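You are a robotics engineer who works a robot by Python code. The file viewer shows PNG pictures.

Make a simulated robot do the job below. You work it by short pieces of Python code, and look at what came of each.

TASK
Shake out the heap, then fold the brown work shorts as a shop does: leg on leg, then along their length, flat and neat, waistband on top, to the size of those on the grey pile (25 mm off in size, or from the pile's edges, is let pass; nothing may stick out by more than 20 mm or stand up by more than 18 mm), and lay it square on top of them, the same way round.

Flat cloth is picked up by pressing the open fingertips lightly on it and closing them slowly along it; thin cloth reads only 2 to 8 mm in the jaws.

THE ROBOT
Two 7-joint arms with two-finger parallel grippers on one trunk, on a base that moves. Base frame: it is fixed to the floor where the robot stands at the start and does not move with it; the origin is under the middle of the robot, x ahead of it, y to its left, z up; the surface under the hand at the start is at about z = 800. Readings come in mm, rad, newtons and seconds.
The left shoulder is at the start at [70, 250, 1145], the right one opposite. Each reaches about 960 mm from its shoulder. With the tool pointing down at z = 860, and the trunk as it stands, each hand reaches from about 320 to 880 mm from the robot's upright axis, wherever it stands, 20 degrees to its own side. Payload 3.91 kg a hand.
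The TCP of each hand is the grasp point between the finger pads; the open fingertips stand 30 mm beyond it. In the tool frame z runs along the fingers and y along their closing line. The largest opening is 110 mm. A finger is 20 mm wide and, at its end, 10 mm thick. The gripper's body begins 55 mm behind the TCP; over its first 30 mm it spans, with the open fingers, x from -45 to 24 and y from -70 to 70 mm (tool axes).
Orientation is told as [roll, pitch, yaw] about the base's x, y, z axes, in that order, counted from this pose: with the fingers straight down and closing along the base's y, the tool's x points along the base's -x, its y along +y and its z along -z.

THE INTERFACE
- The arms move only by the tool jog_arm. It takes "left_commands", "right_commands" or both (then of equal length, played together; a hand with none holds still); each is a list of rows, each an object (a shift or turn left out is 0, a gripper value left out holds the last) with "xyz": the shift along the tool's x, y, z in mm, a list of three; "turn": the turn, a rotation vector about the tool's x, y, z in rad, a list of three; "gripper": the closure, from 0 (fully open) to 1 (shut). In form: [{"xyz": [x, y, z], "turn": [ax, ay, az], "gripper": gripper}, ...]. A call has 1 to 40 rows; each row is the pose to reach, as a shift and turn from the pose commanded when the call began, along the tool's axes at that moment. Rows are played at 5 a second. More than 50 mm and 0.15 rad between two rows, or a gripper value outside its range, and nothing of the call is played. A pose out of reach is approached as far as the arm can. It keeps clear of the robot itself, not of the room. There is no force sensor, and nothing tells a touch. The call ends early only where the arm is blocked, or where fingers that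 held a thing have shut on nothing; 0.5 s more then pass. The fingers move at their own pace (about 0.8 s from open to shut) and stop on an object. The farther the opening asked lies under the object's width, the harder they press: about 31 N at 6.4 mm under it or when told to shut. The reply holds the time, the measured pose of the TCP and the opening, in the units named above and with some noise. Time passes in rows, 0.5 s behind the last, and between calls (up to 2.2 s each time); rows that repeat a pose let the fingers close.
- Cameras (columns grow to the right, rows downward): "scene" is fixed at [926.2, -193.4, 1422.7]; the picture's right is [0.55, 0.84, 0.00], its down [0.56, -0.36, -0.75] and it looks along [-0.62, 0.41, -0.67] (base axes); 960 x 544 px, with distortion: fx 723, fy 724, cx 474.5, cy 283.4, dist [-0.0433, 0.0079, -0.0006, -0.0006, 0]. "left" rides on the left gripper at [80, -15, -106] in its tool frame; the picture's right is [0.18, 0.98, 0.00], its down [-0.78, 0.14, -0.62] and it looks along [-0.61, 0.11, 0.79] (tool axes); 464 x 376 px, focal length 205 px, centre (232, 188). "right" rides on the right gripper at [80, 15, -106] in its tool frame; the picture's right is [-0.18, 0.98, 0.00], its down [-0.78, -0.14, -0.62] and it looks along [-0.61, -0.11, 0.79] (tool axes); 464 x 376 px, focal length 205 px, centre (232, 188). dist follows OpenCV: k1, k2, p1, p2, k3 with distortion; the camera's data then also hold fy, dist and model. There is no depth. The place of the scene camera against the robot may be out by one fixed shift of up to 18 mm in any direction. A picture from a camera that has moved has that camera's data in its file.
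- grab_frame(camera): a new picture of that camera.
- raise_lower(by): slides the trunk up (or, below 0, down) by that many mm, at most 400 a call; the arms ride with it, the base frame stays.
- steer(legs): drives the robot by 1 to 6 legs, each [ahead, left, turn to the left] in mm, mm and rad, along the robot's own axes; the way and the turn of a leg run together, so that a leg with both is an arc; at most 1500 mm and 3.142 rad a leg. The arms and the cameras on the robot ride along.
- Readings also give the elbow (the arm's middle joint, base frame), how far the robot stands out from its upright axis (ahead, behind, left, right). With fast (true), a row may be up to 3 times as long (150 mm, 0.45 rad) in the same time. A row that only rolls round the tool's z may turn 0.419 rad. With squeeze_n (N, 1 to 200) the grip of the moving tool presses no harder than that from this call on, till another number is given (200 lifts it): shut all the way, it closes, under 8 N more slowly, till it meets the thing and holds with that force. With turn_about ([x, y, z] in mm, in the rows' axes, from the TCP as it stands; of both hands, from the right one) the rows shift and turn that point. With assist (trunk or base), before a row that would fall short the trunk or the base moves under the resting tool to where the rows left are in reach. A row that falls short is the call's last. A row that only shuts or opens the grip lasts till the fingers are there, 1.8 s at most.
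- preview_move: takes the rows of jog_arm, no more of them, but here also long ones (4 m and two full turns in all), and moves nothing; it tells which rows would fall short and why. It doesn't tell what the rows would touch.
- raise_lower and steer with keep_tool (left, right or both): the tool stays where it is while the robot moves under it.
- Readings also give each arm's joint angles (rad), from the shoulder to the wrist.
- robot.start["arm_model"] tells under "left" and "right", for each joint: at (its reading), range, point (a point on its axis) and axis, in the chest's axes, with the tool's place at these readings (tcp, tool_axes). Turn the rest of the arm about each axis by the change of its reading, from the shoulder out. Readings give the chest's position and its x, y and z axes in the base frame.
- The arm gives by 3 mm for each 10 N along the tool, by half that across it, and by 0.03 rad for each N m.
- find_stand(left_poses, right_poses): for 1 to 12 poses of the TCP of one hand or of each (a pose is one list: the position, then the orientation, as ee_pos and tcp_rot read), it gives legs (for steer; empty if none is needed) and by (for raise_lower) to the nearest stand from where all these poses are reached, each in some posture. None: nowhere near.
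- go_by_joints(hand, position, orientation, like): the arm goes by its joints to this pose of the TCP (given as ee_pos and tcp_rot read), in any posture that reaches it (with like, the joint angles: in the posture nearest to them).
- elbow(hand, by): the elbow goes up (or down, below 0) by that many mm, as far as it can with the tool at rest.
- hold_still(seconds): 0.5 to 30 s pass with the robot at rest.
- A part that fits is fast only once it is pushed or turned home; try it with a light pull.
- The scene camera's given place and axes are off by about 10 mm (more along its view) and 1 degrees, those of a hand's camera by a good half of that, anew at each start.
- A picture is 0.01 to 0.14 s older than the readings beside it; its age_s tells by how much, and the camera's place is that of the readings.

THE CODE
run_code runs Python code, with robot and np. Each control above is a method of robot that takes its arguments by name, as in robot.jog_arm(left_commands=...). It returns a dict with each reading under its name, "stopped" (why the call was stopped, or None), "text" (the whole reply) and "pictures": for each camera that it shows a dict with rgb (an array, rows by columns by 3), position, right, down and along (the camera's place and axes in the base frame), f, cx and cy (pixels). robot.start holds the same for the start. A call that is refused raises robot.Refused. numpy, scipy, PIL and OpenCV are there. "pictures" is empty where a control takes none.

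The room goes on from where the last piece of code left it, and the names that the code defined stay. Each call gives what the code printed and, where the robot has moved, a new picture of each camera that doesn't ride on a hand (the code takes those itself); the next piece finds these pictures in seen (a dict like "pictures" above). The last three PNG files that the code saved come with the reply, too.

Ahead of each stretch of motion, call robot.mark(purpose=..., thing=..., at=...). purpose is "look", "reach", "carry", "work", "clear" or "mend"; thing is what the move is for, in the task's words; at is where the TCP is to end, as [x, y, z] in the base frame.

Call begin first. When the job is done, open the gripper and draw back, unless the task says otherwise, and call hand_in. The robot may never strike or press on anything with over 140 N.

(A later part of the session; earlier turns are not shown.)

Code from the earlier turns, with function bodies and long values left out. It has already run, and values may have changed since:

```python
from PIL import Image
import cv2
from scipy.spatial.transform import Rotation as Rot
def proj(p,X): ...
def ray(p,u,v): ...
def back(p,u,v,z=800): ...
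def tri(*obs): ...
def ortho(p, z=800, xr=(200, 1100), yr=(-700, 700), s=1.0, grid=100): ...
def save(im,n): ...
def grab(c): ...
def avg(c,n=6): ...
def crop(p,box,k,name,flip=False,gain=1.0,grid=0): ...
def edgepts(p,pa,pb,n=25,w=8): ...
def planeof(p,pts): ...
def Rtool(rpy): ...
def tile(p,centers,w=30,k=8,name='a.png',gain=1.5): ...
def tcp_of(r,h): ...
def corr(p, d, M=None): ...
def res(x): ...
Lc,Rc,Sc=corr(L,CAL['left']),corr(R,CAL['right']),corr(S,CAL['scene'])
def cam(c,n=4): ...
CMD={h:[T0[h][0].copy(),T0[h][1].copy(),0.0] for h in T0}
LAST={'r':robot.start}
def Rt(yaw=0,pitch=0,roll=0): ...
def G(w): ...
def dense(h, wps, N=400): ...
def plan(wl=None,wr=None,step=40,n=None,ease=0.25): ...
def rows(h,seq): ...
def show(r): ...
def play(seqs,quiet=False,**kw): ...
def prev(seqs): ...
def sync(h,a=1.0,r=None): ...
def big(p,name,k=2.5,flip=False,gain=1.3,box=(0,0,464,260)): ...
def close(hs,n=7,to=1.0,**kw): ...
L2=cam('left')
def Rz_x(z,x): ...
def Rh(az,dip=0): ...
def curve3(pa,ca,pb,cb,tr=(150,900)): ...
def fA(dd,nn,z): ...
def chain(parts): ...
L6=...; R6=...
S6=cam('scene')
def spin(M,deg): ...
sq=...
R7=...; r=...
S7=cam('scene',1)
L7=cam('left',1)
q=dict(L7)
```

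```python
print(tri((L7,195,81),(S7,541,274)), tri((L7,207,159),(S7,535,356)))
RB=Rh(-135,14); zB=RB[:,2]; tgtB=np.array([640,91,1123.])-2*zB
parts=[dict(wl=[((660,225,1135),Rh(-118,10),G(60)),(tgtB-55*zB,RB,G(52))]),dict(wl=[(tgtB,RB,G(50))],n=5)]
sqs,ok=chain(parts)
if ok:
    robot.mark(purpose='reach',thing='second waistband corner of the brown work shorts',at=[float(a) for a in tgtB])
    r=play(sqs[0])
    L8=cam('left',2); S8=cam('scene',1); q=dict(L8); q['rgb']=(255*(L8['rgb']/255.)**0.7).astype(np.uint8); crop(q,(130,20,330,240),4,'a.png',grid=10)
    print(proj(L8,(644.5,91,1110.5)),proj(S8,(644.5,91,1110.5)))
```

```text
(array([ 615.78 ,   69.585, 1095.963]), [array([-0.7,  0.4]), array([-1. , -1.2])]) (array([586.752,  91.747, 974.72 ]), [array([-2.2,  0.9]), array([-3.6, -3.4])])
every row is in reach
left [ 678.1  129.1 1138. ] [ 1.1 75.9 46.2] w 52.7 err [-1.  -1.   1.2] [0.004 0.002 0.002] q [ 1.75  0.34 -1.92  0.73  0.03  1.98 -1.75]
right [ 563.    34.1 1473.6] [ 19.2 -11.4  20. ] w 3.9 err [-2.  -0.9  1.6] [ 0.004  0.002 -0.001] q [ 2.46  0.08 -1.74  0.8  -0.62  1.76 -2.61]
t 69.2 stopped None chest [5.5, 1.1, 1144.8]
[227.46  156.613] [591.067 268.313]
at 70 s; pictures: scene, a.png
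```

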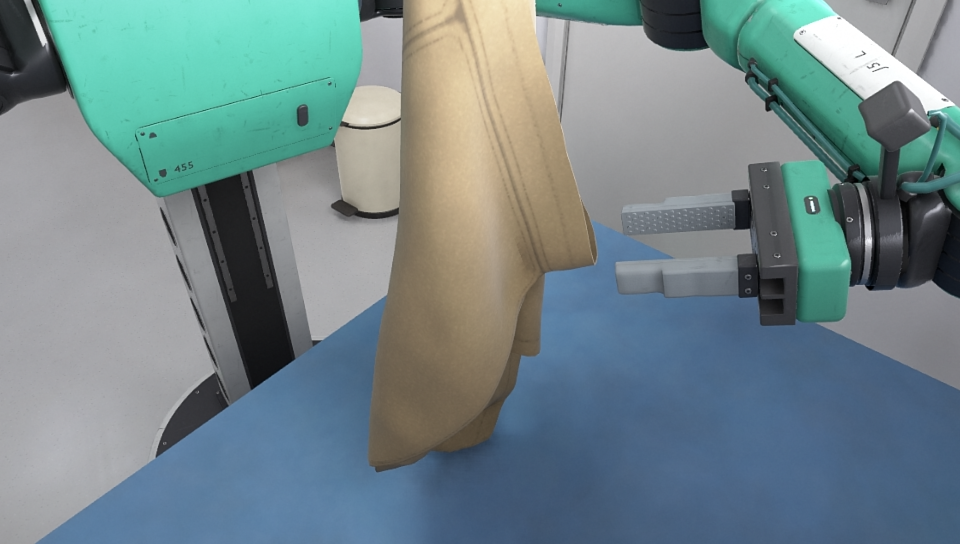

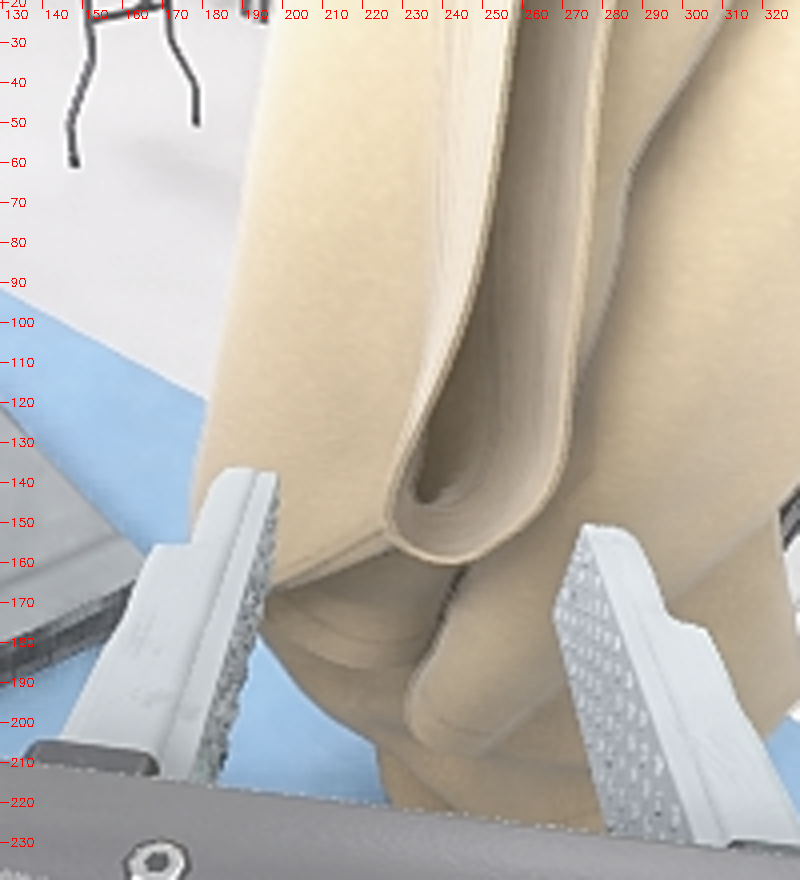

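```python
p,M=tcp_of(LAST['r'],'left')
def back_tool(c,p,M,u,v,zt):
    dd=M.T@ray(c,u,v);o=M.T@(c['position']-p);return o+dd*(zt-o[2])/dd[2]
S8=cam('scene',1); L8=cam('left',1)
X,e=tri((L8,240,160),(S8,593,264)); print(X,e,M.T@(X-p))
zt=(M.T@(X-p))[2]
pp=[back_tool(L8,p,M,u,v,zt) for u,v in [(226,145),(234,120),(271,120),(268,142),(243,160)]]
print(np.round(pp))
yc=(pp[0][1]+pp[2][1])/2; xb=pp[4][0]; print(yc,xb,zt)
tgtB=CMD['left'][0]+RB@np.array([xb+13,yc,zt-2])
sq=plan(wl=[(CMD['left'][0]+RB@np.array([(xb+13)*.8,yc,20]),RB,G(56)),(tgtB,RB,G(54))],n=6)
r=prev(sq)
if 'every row' in r['text'] and abs(yc)<20 and abs(xb+13)<15:
    r=play(sq,quiet=True); r=close(['left'],n=4)
    L8=cam('left',2); q=dict(L8); q['rgb']=(255*(L8['rgb']/255.)**0.8).astype(np.uint8); crop(q,(130,20,330,240),4,'a.png',grid=10)
```

```text
[ 637.112   98.662 1107.502] [array([-1.1,  1.2]), array([-0.9, -1.9])] [-17.332   7.428  56.401]
[[ -4.  -6.  56.]
 [ 17.  -3.  56.]
 [ 23.  24.  56.]
 [  5.  27.  56.]
 [-15.  11.  56.]]
9.102081063212452 -15.470305191160278 56.40076785248178
every row is in reach
left [ 635.    98.8 1122. ] [ 1.  75.9 46.1] w 4.6 err [-0.8 -0.8  0.8] [0.004 0.002 0.001] q [ 1.78  0.43 -1.94  1.03  0.03  1.77 -1.76]
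right [ 563.2   33.8 1473.5] [ 19.2 -11.4  20. ] w 3.9 err [-1.8 -1.2  1.5] [ 0.004  0.002 -0.001] q [ 2.46  0.08 -1.74  0.79 -0.62  1.76 -2.61]
t 78.4 stopped None chest [5.6, 0.7, 1144.0]
at 78 s; pictures: scene, a.png
```

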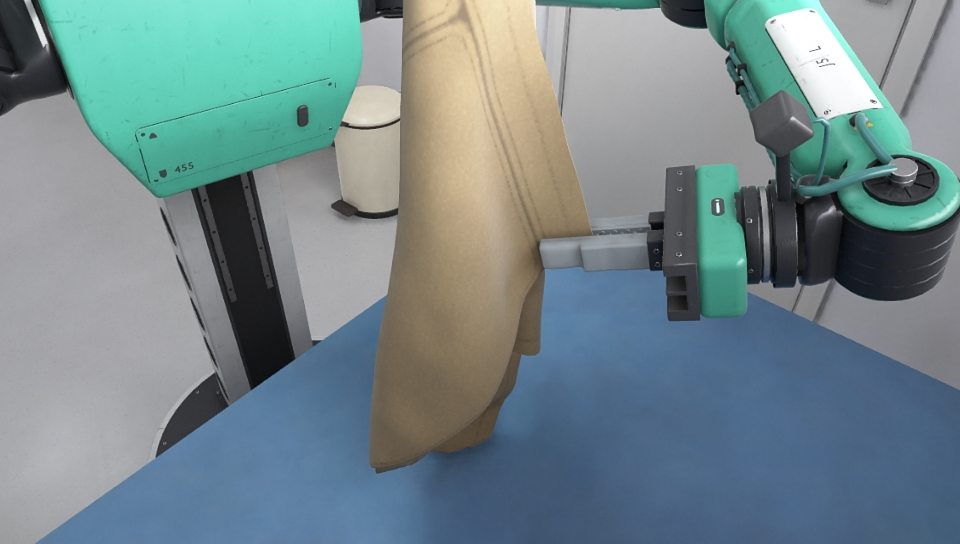

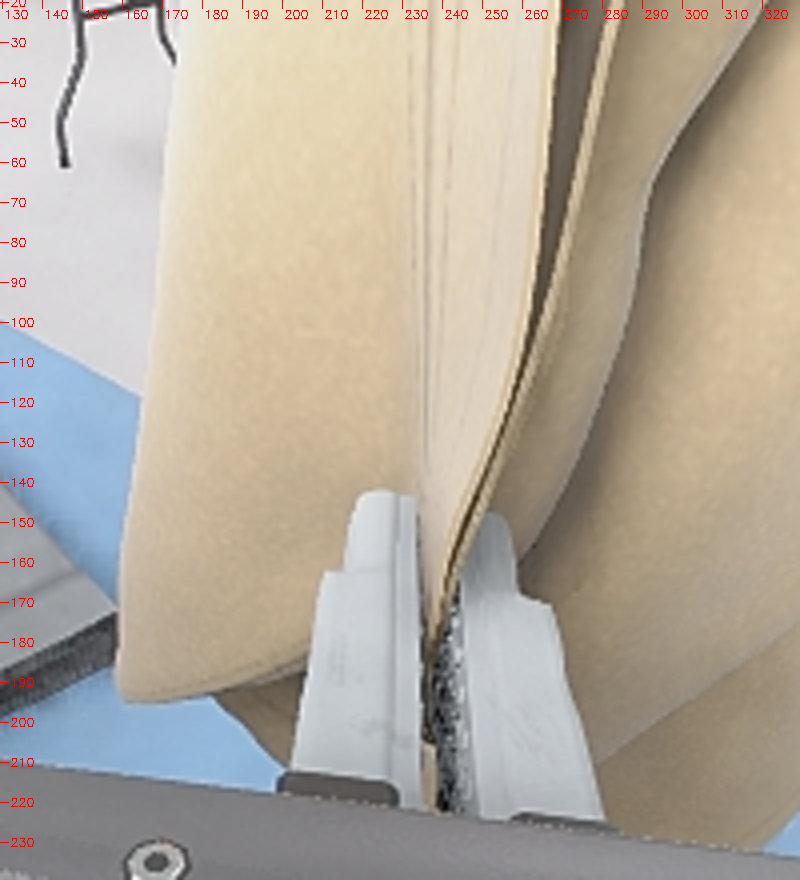

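```python
def tile2(items,w,k,name,gain=2.2,cols=3):
    ims=[]
    for p,c in items:
        tile(p,[c],w=w,k=k,name='tmp.png',gain=gain); ims.append(np.array(Image.open('tmp.png')))
    while len(ims)%cols: ims.append(np.zeros_like(ims[0]))
    import os; os.remove('tmp.png')
    save(np.vstack([np.hstack(ims[i:i+cols]) for i in range(0,len(ims),cols)]),name)
tile2([(R6,(298,180)),(L2,(65,125)),(R7,(45,95)),(L2,(60,40)),(R7,(45,35)),(L7,(170,135))],45,6,'a.png')
tile2([(Rc,(125,165)),(Rc,(195,150)),(Rc,(195,205)),(L6,(160,65))],40,6,'b.png',cols=2)
```

```text
at 78 s; pictures: a.png, b.png
```

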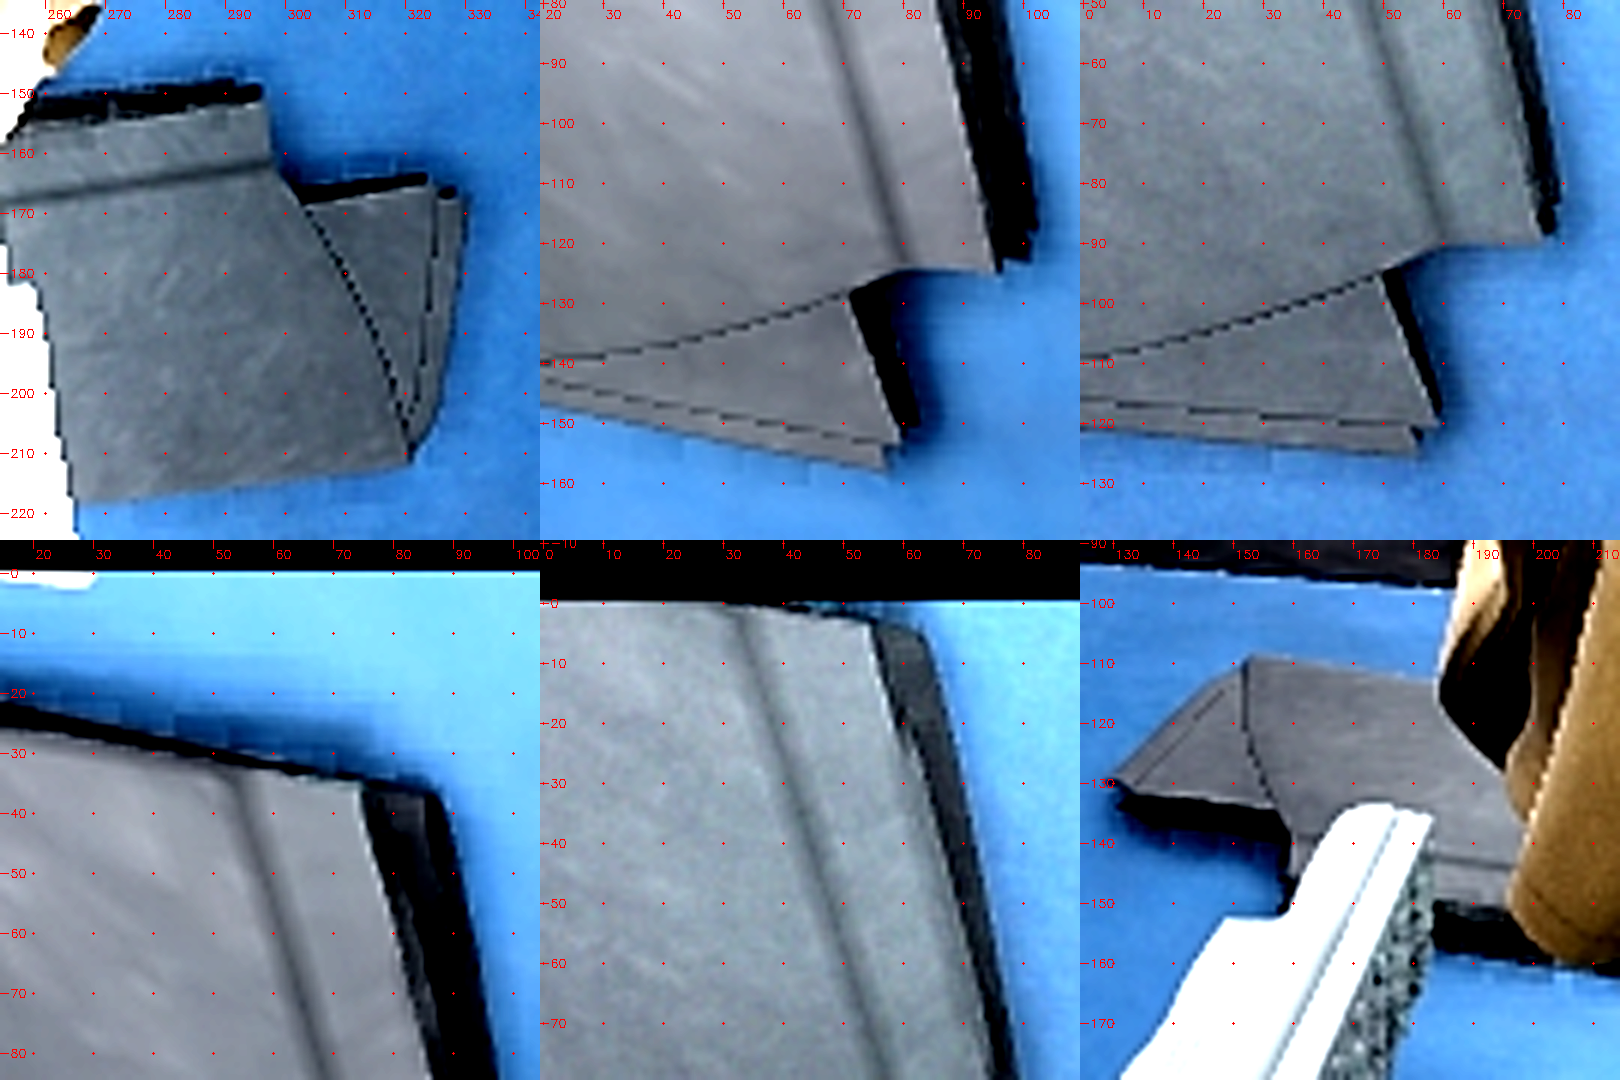

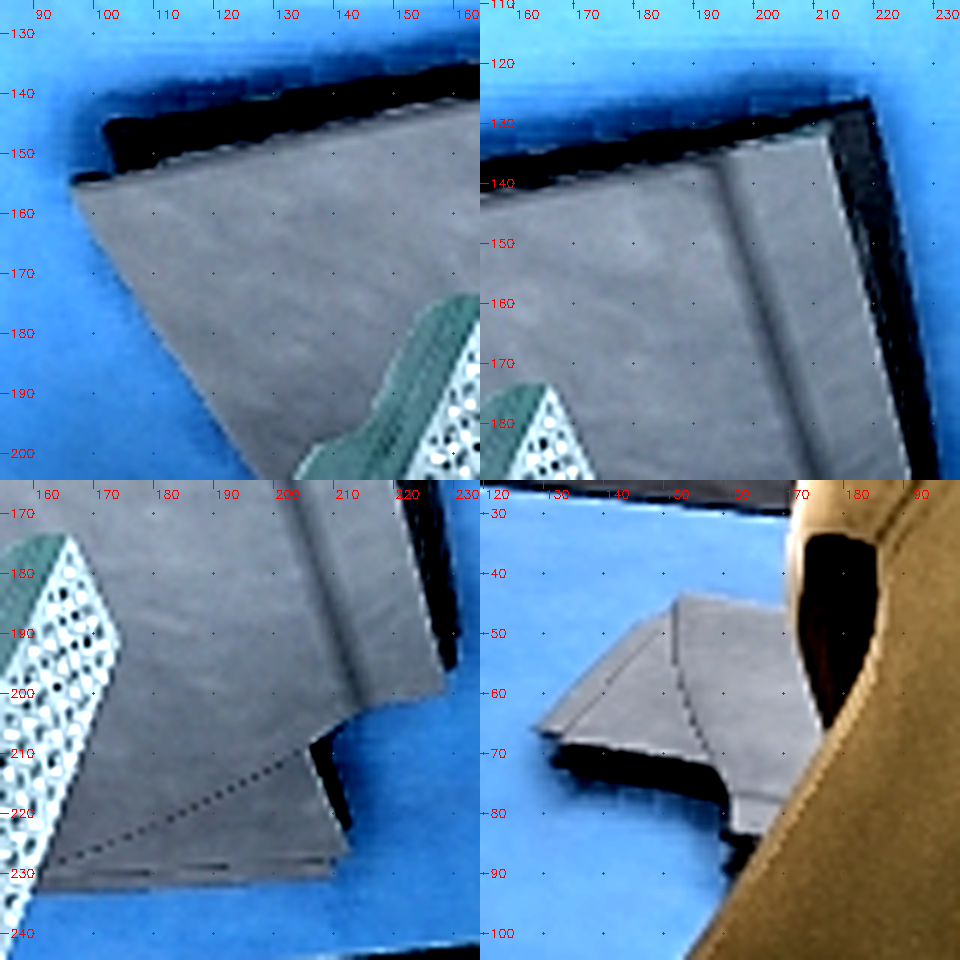

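```python
PILE={}
for k,o in {'wb_near':[(Rc,212,132.5),(L2,74,36.5),(R7,54,3.5)],
 'wb_far':[(Rc,228.5,200),(L2,95.5,124.7),(R7,76.5,89.7),(R6,296.5,151.5),(L6,161,83.5)],
 'wb_seam_far':[(Rc,215,202.5),(L2,80.5,124.3),(R7,60,90.3),(R6,298,162),(L6,161,76.5)],
 'hem_out':[(Rc,212.5,227.3),(L2,79,153.5),(R7,58.7,120.3),(R6,325.5,165),(L6,132.5,68),(L7,132,131.5)],
 'hem_out2':[(Rc,210.5,231),(L2,77.3,157.6),(R7,56,125.3),(R6,329.5,167.3),(L6,128.5,66),(L7,128.5,129)],
 'fold_far':[(R6,321,211.5),(L6,152.5,43.3),(L7,152.5,108.7)]}.items():
    X,e=tri(*o); PILE[k]=X; print(k,X.round(1),np.round(e,1).tolist())
for z in (835,840,845): print(z,back(Rc,96.3,155.5,z).round(1))
for nm,p in (('a',Rc),('b',R6),('c',L2)): save(ortho(p,z=840,xr=(480,900),yr=(-500,-100),s=1.5,grid=50),nm+'.png')
```

```text
wb_near [ 553.7 -171.8  830.4] [[1.0, 0.2], [0.0, -2.0], [-1.0, 1.2]]
wb_far [ 746.6 -174.5  820.7] [[0.9, 0.5], [0.8, -0.7], [-1.3, 1.0], [-0.4, 0.1], [0.4, 0.2]]
wb_seam_far [ 752.7 -213.6  820.1] [[0.4, 1.5], [0.8, -0.8], [-0.9, 1.0], [0.1, -0.2], [1.6, 0.9]]
hem_out [ 851.1 -243.5  814.5] [[0.8, 0.7], [1.6, -0.0], [-1.0, 2.0], [0.5, -0.1], [1.4, 0.8], [1.8, 0.4]]
hem_out2 [ 866.9 -254.1  814.3] [[0.6, 0.8], [1.0, -0.1], [-0.9, 1.5], [0.9, -0.3], [1.5, 0.5], [1.7, 0.8]]
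fold_far [ 841.6 -436.8  823.7] [[1.5, -0.3], [0.7, 0.4], [0.9, 0.0]]
835 [ 557.3 -429.7  835. ]
840 [ 555.2 -425.5  840. ]
845 [ 553.2 -421.4  845. ]
at 78 s; pictures: a.png, b.png, c.png
```

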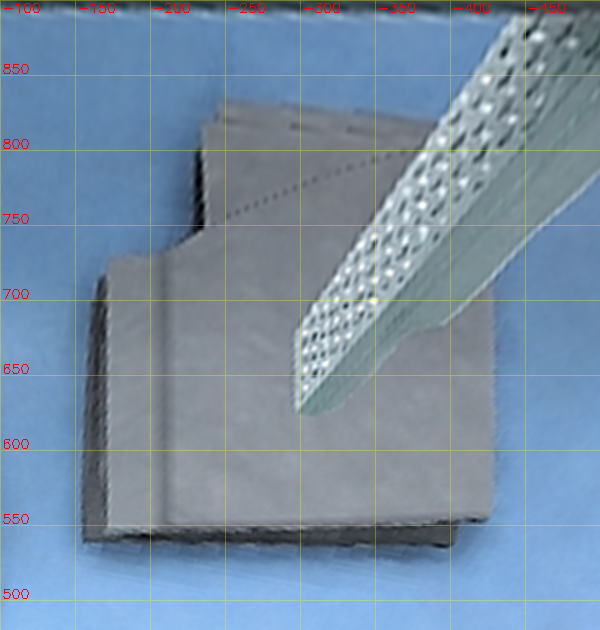

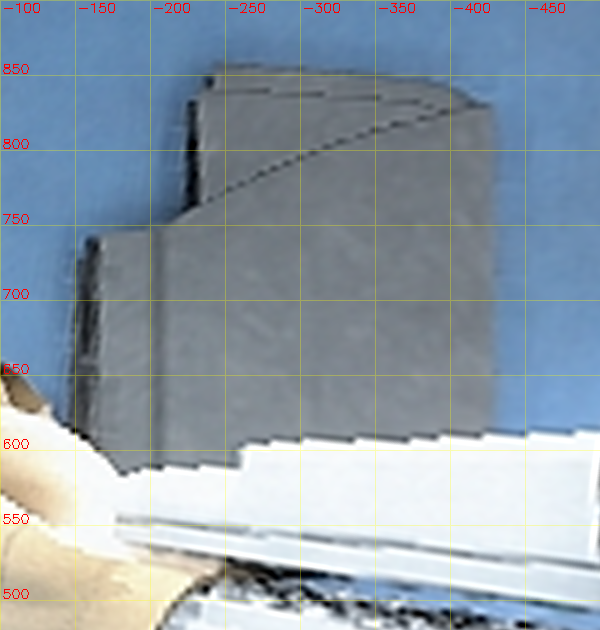

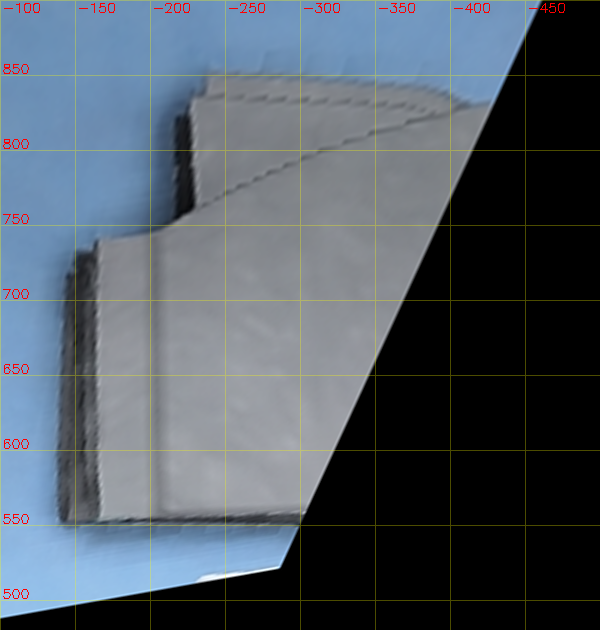

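```python
R9=cam('right',8)
crop(R9,(90,0,290,200),5,'a.png',gain=1.8,grid=20)
crop(R6,(170,30,310,200),5,'b.png',gain=1.8,grid=20)
p,M=tcp_of(LAST['r'],'right'); print(M.round(2))
print(proj(R9,(625,89,1118)),proj(R9,CMD['left'][0]))
L9=cam('left',4); crop(L9,(120,0,400,200),3,'c.png',gain=1.5,grid=20)
```

```text
[[-0.92 -0.38  0.06]
 [-0.34  0.87  0.37]
 [-0.2   0.32 -0.93]]
[191.482  96.522] [196.237 102.664]
at 78 s; pictures: a.png, b.png, c.png
```

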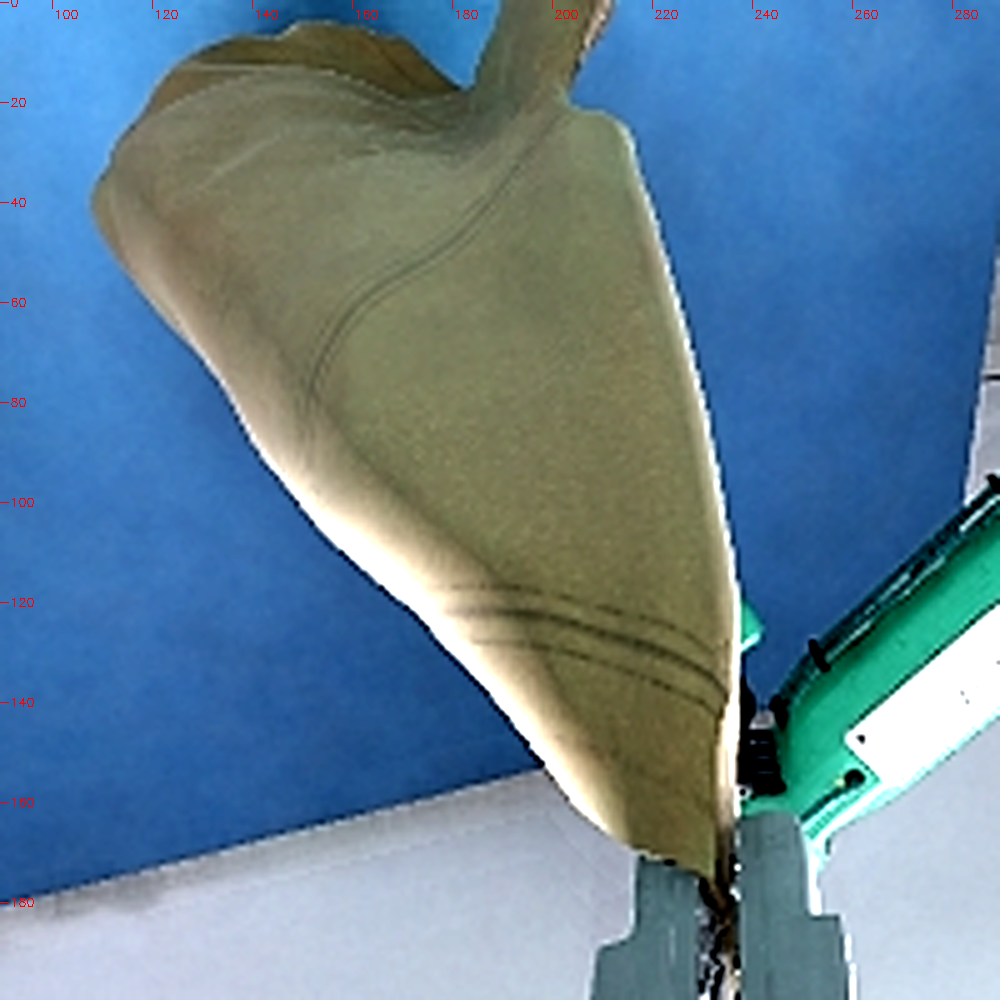

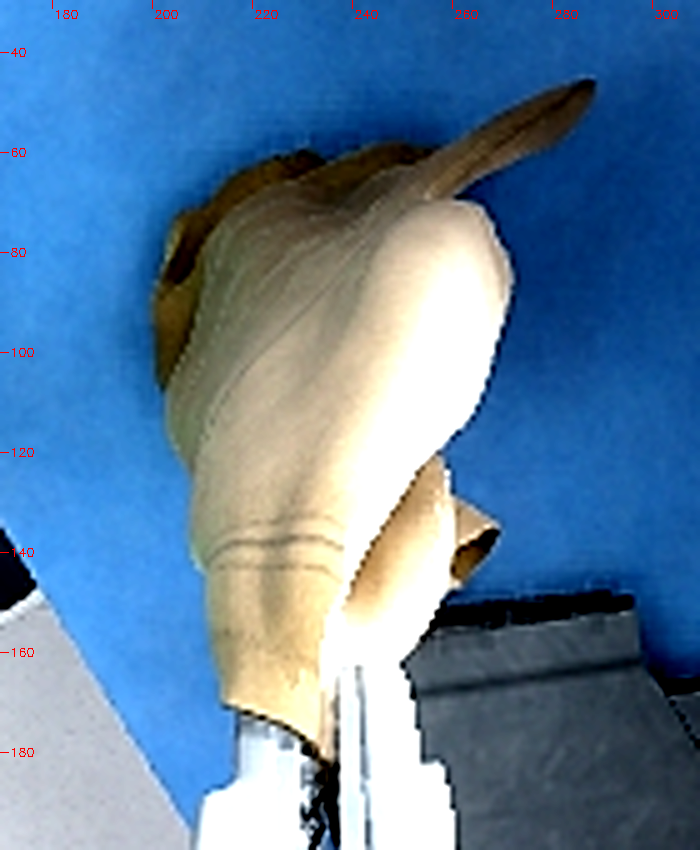

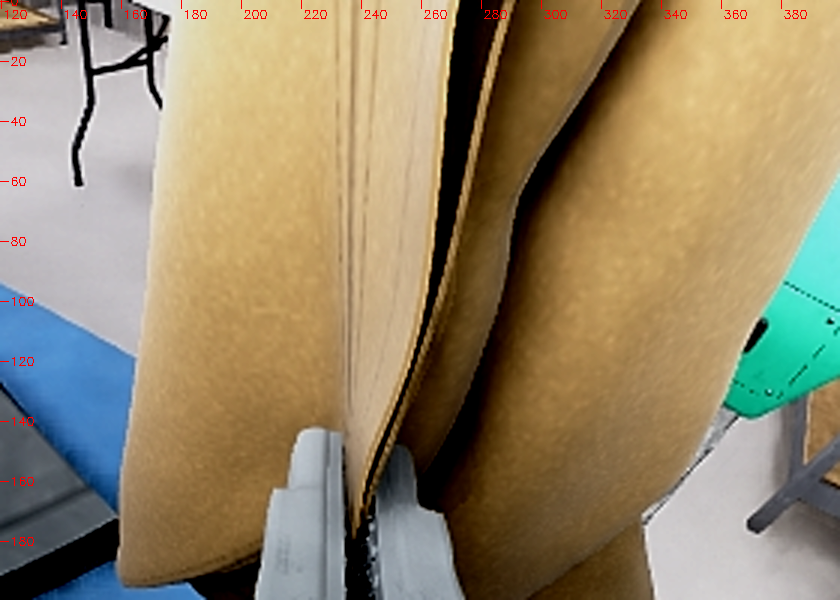

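```python
robot.mark(purpose='mend',thing='untwist the waistband corner of the brown work shorts',at=[610,300,1135])
r=play({'left':[(CMD['left'][0],RB,G(30)),(CMD['left'][0]-5*zB,RB,G(55)),(CMD['left'][0]-25*zB,RB,G(60))]},quiet=True)
sq=plan(wl=[(tgtB-75*zB+[-8,10,0],Rh(-128,12),G(62)),((660,250,1140),Rh(-112,9),G(65)),((610,300,1135),Rh(-97,6),G(65))],wr=[((565,35,1476),),((565,35,1482),),((565,35,1488),)])
r=prev(sq)
if 'every row' in r['text']:
    r=play(sq,quiet=True)
    p0,M0,g0=CMD['right']; n=26
    s=np.cumsum(np.minimum(1,np.minimum(np.arange(n)+1,n-np.arange(n))/6)); s=s/s[-1]
    seq=[(p0,spin(M0,305*a),g0) for a in s]
    rr=[{'turn':[0,0,float(np.radians(305*a))],'gripper':1.0} for a in s]
    print(np.diff(s).max()*np.radians(305))
    r=robot.preview_move(right_commands=rr); print(r['text'])
    if 'every row' in r['text']:
        r=robot.jog_arm(right_commands=rr); CMD['right']=[p0,spin(M0,305),1.0]; LAST['r']=r; show(r)
        L10=cam('left',1); big(L10,'a.png',k=2.2)
        R10=cam('right',1); big(R10,'b.png',k=2.2)
```

```text
every row is in reach
0.25348829612298623
every row is in reach
left [ 608.3  300.  1136.3] [ 0.4 84.  83.3] w 65.6 err [-1.7  0.   1.3] [ 0.     0.001 -0.002] q [ 1.88  1.06 -1.98  1.44  0.08  1.34 -1.67]
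right [ 563.2   34.7 1489.8] [  1.  -21.8  76.9] w 3.9 err [-1.8 -0.3  1.8] [-0.004 -0.003  0.001] q [ 2.62 -0.03 -2.22  0.7  -0.19  1.75  2.52]
t 89.2 stopped None chest [4.6, 2.0, 1144.7]
at 91 s; pictures: scene, a.png, b.png
```

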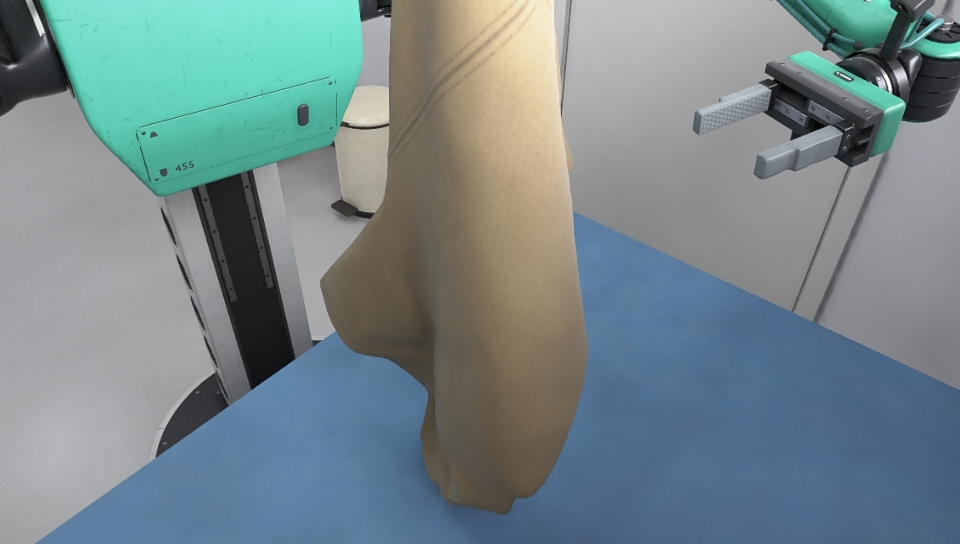

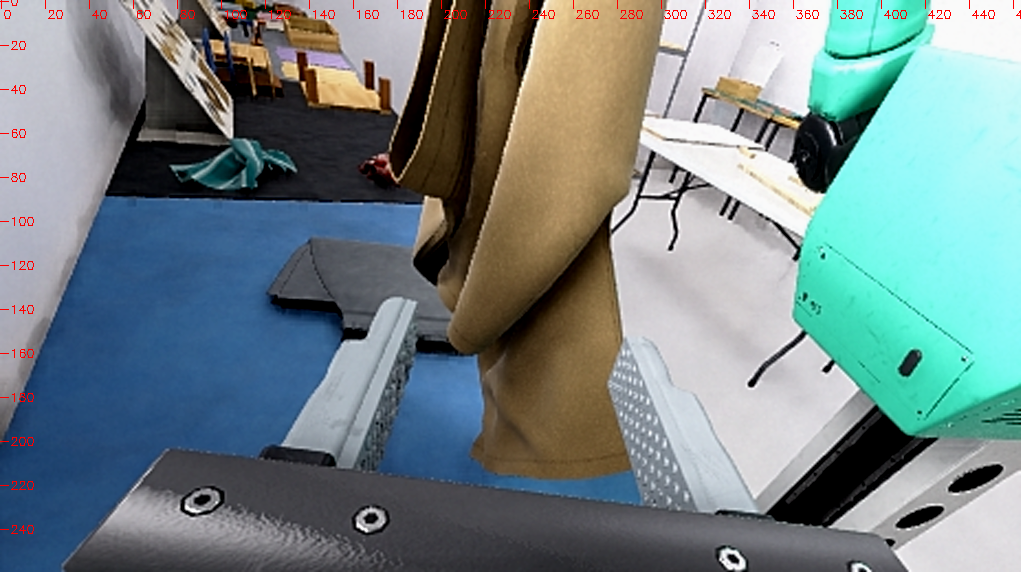

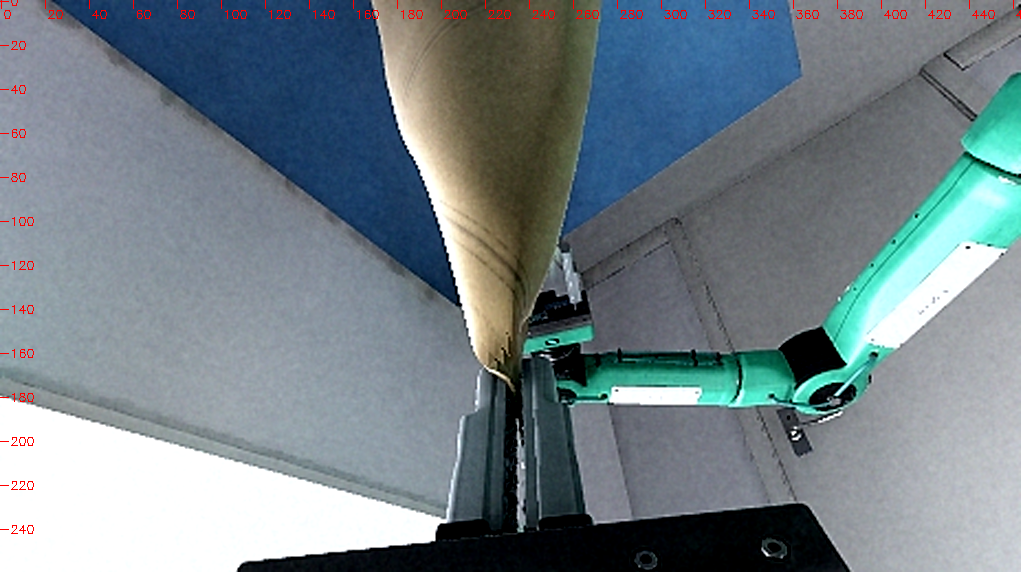

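```python
S10=cam('scene',1); L10=cam('left',2); save(S10['rgb'],'s.png'); big(L10,'a.png',k=2.5,gain=1.1)
S10b=cam('scene',1); print(np.abs(cv2.GaussianBlur(S10b['rgb'].astype(float)-S10['rgb'],(0,0),2)).max())
```

```text
104.64512002319819
at 96 s; pictures: s.png, a.png
```

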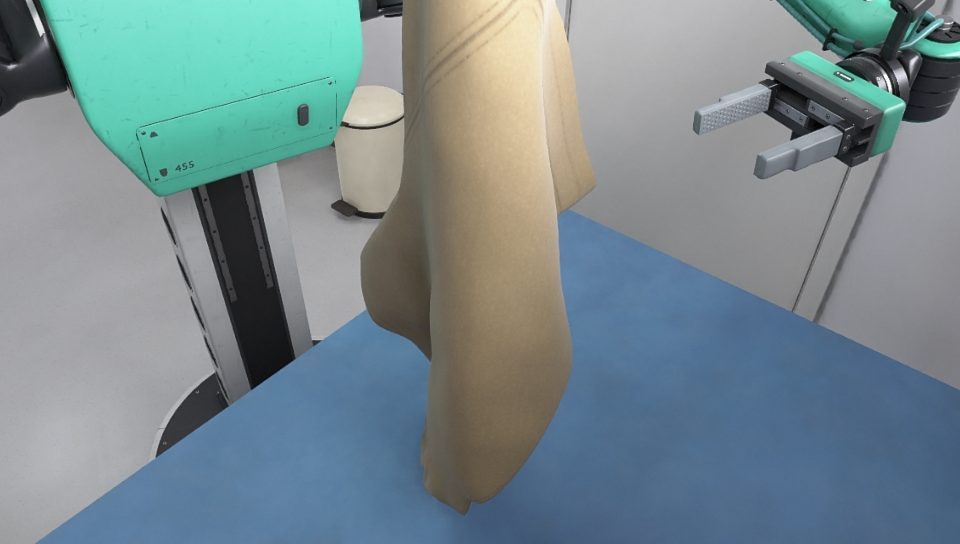

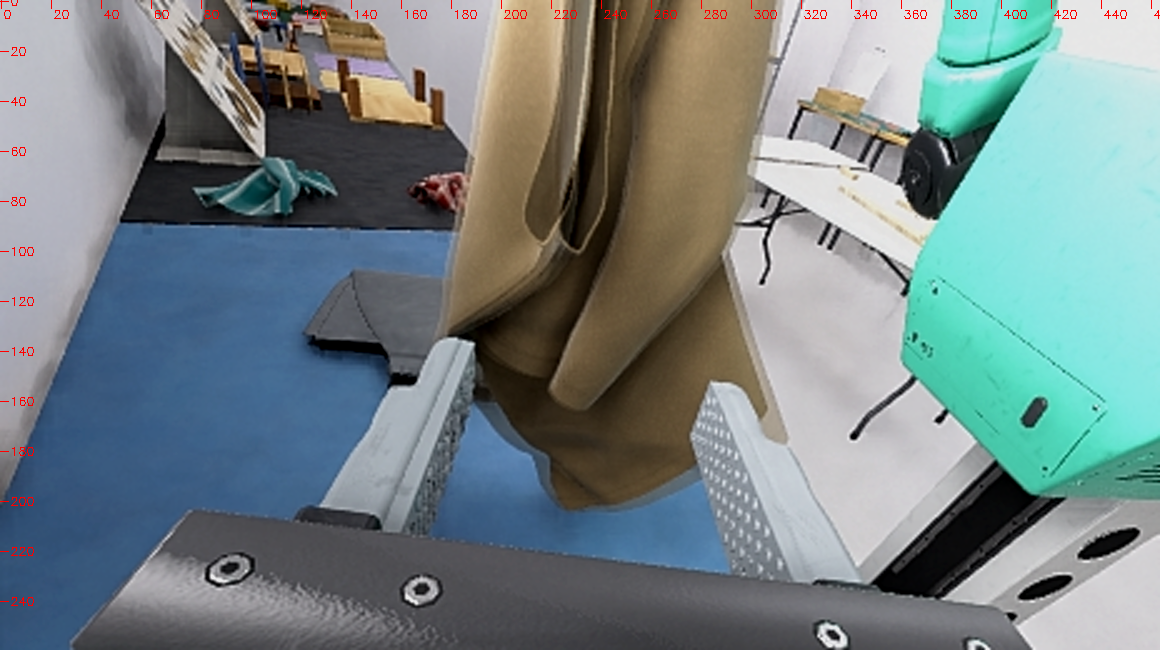

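```python
for i in range(3):
    r=robot.hold_still(seconds=5); LAST['r']=r
    a=cam('scene',1); L10=cam('left',1); S10=cam('scene',1)
    dmax=np.abs(cv2.GaussianBlur(a['rgb'].astype(float)-S10['rgb'],(0,0),3)).max(); print(r['t'],dmax)
    if dmax<22: break
tile(S10,[(575,170)],w=50,k=7,name='a.png')
q=dict(L10); q['rgb']=(255*(L10['rgb']/255.)**0.8).astype(np.uint8)
tile(q,[(230,80)],w=45,k=8,name='b.png')
```

```text
103.8 0.8859306487106026
at 104 s; pictures: scene, a.png, b.png
```

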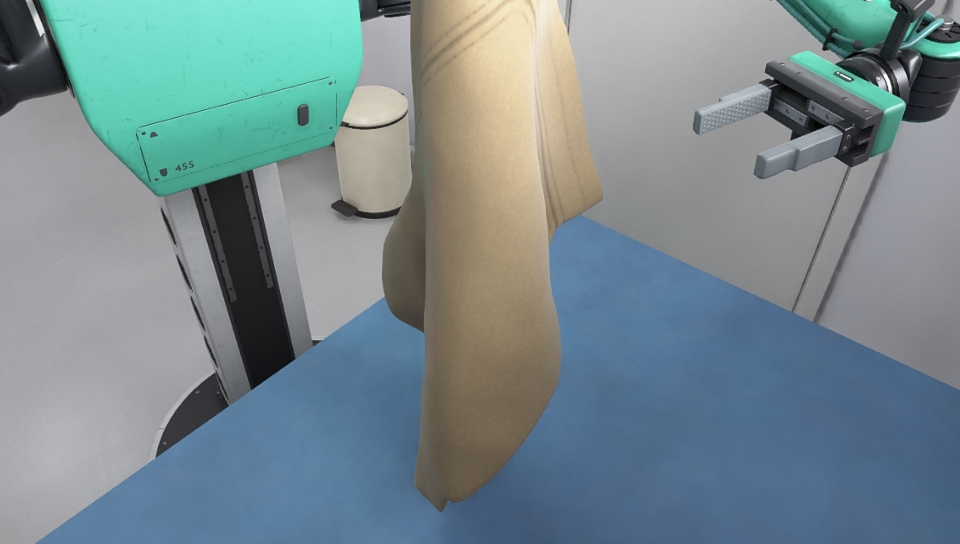

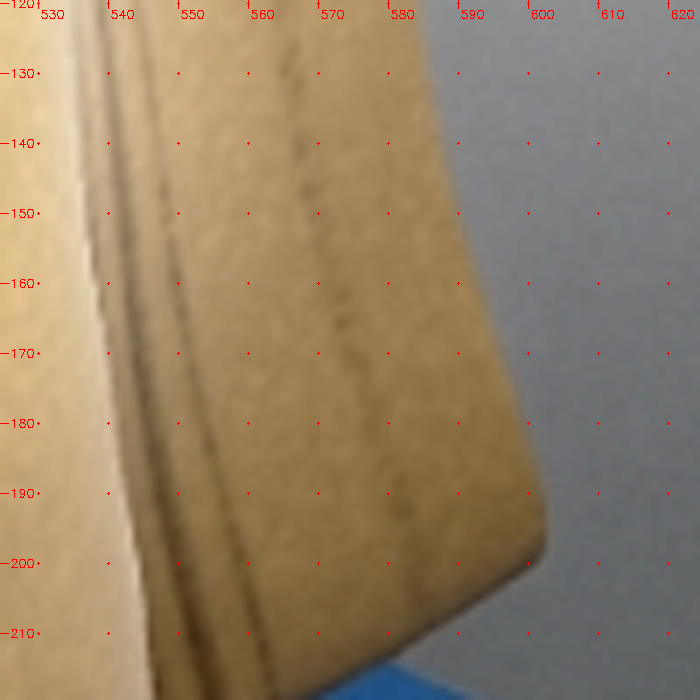

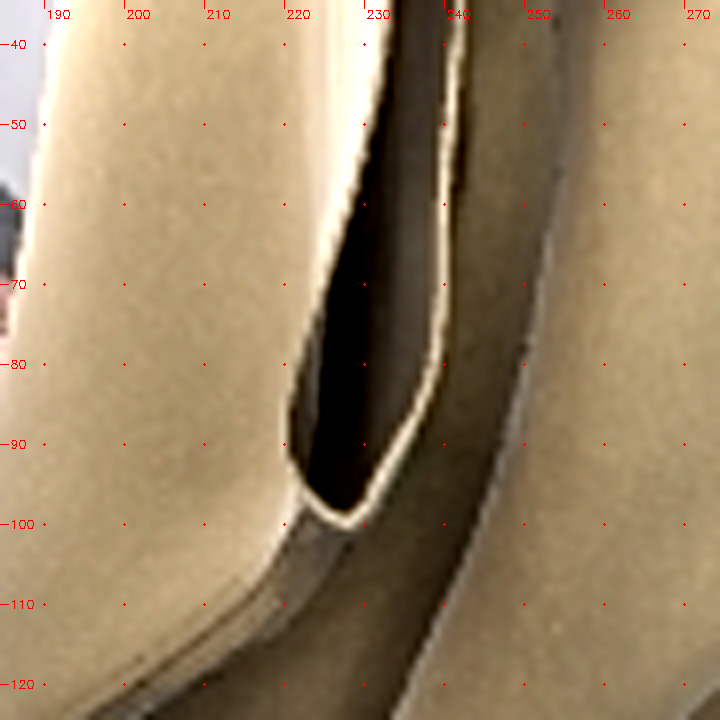

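```python
XB,e=tri((L10,227.5,100),(S10,600,201)); print(XB,e)
print(tri((L10,224,100),(S10,556,226)))
Xc=tri((L10,230,84),(S10,597,180))[0]; print(Xc)
RB=Rh(-101,15); zB=RB[:,2]; tgtB=XB+RB@np.array([13,1,-2.])
sq=plan(wl=[(tgtB-55*zB,RB,G(52))]); r=prev(sq)
if 'every row' in r['text']:
    robot.mark(purpose='reach',thing='second waistband corner of the brown work shorts',at=[float(a) for a in tgtB])
    r=play(sq)
    L8=cam('left',2); S8=cam('scene',1); q=dict(L8); q['rgb']=(255*(L8['rgb']/255.)**0.7).astype(np.uint8); crop(q,(130,20,330,240),4,'a.png',grid=10)
    print(proj(L8,XB),proj(S8,XB))
```

```text
[ 595.959  138.696 1121.522] [array([-0.6,  0.4]), array([-0.6, -0.9])]
(array([ 593.278,  101.896, 1108.538]), [array([ 1.1, -0.8]), array([1.4, 2.1])])
[ 594.667  134.985 1139.544]
every row is in reach
left [ 604.3  188.  1149.9] [-0.3 75.3 78.8] w 51.6 err [-0.5 -1.6  1.1] [-0.005 -0.     0.001] q [ 1.96  0.9  -2.    1.55  0.01  1.17 -1.59]
right [ 563.2   34.7 1489.5] [  0.9 -21.8  77. ] w 3.9 err [-1.8 -0.3  1.5] [-0.004 -0.004  0.002] q [ 2.62 -0.03 -2.22  0.7  -0.19  1.74  2.52]
t 105.9 stopped None chest [4.7, 1.6, 1145.1]
[228.114 157.285] [599.424 200.062]
at 107 s; pictures: scene, a.png
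```

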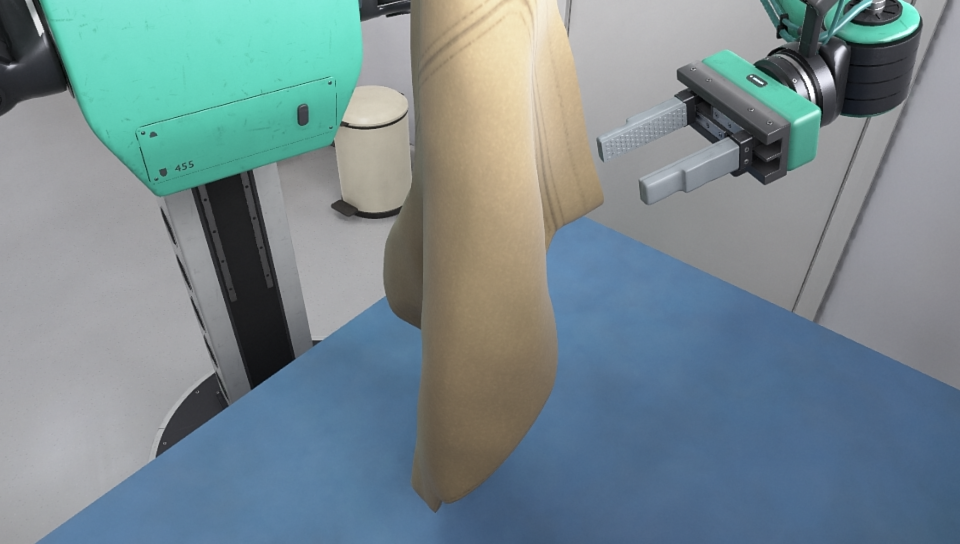

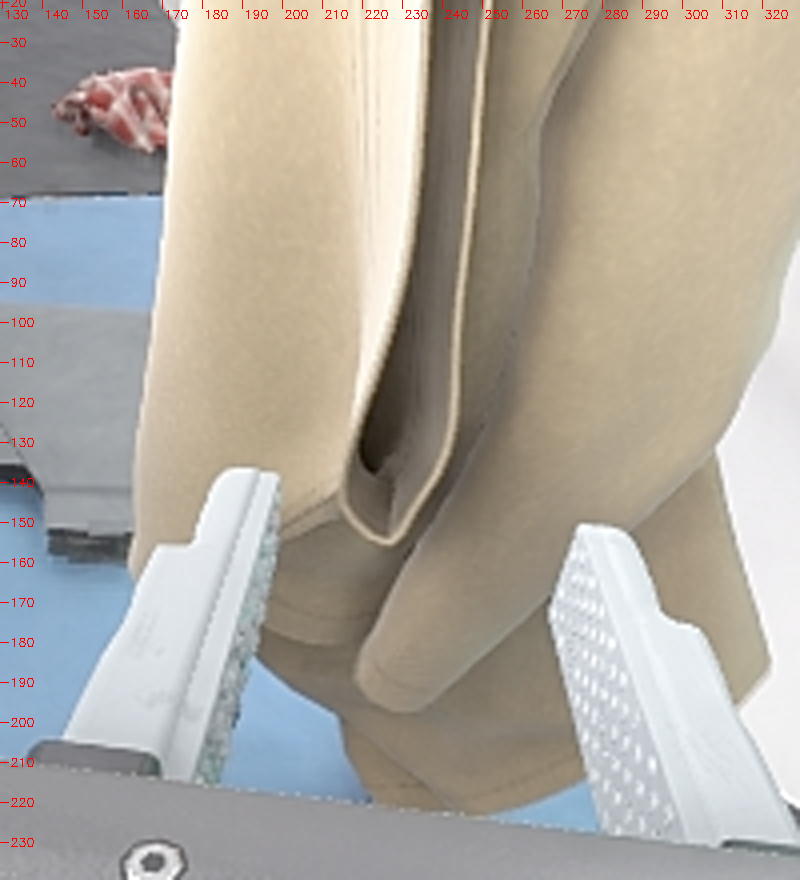

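```python
p,M=tcp_of(LAST['r'],'left')
X,e=tri((L8,226,156),(S8,601,203)); Xt=M.T@(X-p); print(X,e,Xt)
tgtB=CMD['left'][0]+RB@np.array([Xt[0]+13,Xt[1]+0.5,Xt[2]-3])
r=play(plan(wl=[(tgtB,RB,G(50))],n=5),quiet=True); r=close(['left'],n=4)
L8=cam('left',2); q=dict(L8); q['rgb']=(255*(L8['rgb']/255.)**0.8).astype(np.uint8); crop(q,(130,20,330,240),3,'a.png',grid=10)
gp=lambda h:CMD[h][0]+17*CMD[h][1][:,2]
print(gp('left'),gp('right'),np.linalg.norm(gp('left')-gp('right')),CMD['right'][1].round(2))
```

```text
[ 598.271  137.598 1121.281] [array([-0.7,  0.5]), array([-0.7, -0.7])] [-14.826  -3.61   56.24 ]
left [ 597.   138.  1135.1] [-0.2 75.1 78.9] w 5.0 err [-1.2 -1.   1.8] [-0.002 -0.     0.001] q [ 1.94  0.84 -2.    1.61  0.02  1.04 -1.6 ]
right [ 563.2   34.7 1489.5] [  0.9 -21.8  77. ] w 3.9 err [-1.8 -0.3  1.5] [-0.004 -0.004  0.002] q [ 2.62 -0.03 -2.22  0.7  -0.19  1.75  2.52]
t 115.3 stopped None chest [4.8, 1.4, 1145.0]
[ 595.039  122.9   1128.889] [ 566.106   41.272 1472.238] 354.10308779130526 [[-0.21 -0.98  0.07]
 [-0.9   0.22  0.37]
 [-0.37  0.02 -0.93]]
at 115 s; pictures: scene, a.png
```

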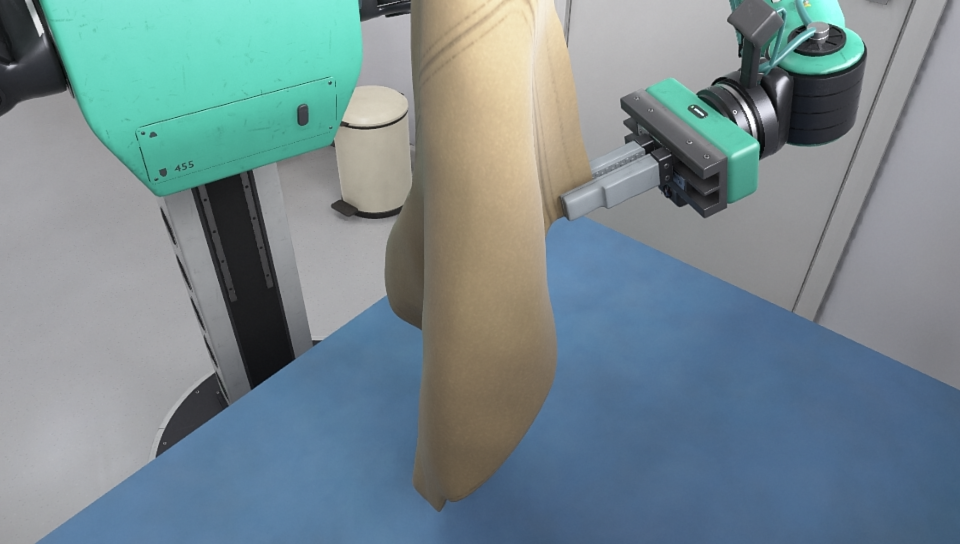

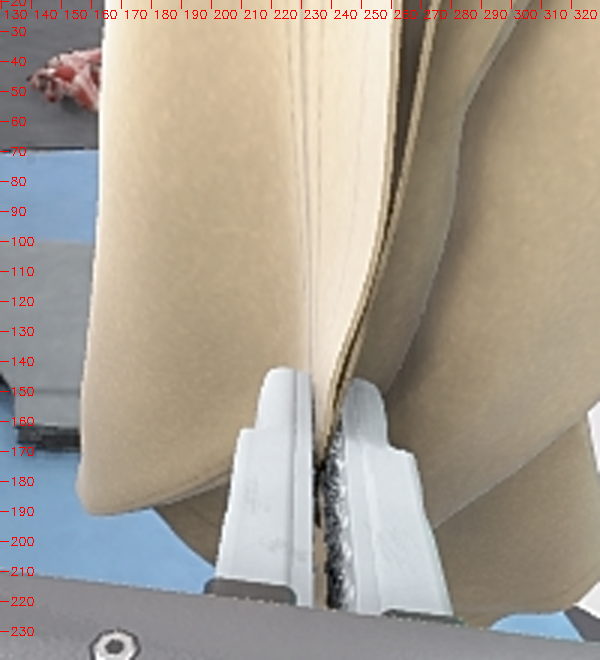

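```python
def slerpM(A,B,s): return Rot.from_rotvec(s*Rot.from_matrix(B@A.T).as_rotvec()).as_matrix()@A
gl,gr=gp('left'),gp('right'); m0=(gl+gr)/2; d0=(gl-gr)/np.linalg.norm(gl-gr)
m1=np.array([520,0,1365.]); ang=np.arccos(d0[1]); ax=np.cross(d0,[0,1,0]); ax/=np.linalg.norm(ax)
Mr0,Ml0=CMD['right'][1],CMD['left'][1]
wl=[];wr=[]
for s in np.linspace(0,1,9)[1:]:
    sp=s**1.3
    dd=Rot.from_rotvec(ax*ang*sp).apply(d0); Ln=354+(346-354)*s-22*np.sin(np.pi*s)
    m=m0+(m1-m0)*s
    Mr=spin(slerpM(Mr0,spin(Rt(-90),193),s),-193*s); Ml=slerpM(Ml0,Rh(-90,90),sp)
    wl.append((m+dd*Ln/2-17*Ml[:,2],Ml)); wr.append((m-dd*Ln/2-17*Mr[:,2],Mr))
print(np.degrees(Rot.from_matrix(spin(Rt(-90),193)@Mr0.T).magnitude()))
sq=plan(wl=wl,wr=wr); print(len(sq['left'])); r=prev(sq)
if 'every row' in r['text']:
    robot.mark(purpose='work',thing='spread the brown work shorts by the waistband',at=[520,-173,1382])
    r=play(sq)
    L11=cam('left',1); big(L11,'a.png',k=2)
    R11=cam('right',1); big(R11,'b.png',k=2)
```

```text
22.000000000000004
38
right hand would fall short: row 33, 34, 35, 36, 37, 38 (row 33: joint 1, 3, 7 at its end (1 is at the shoulder); short by 3.0 mm and 2.409 rad; another posture of the arm reaches the last pose; with assist the robot looks for a place from which the rows are in reach)
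at 115 s; pictures: scene
```

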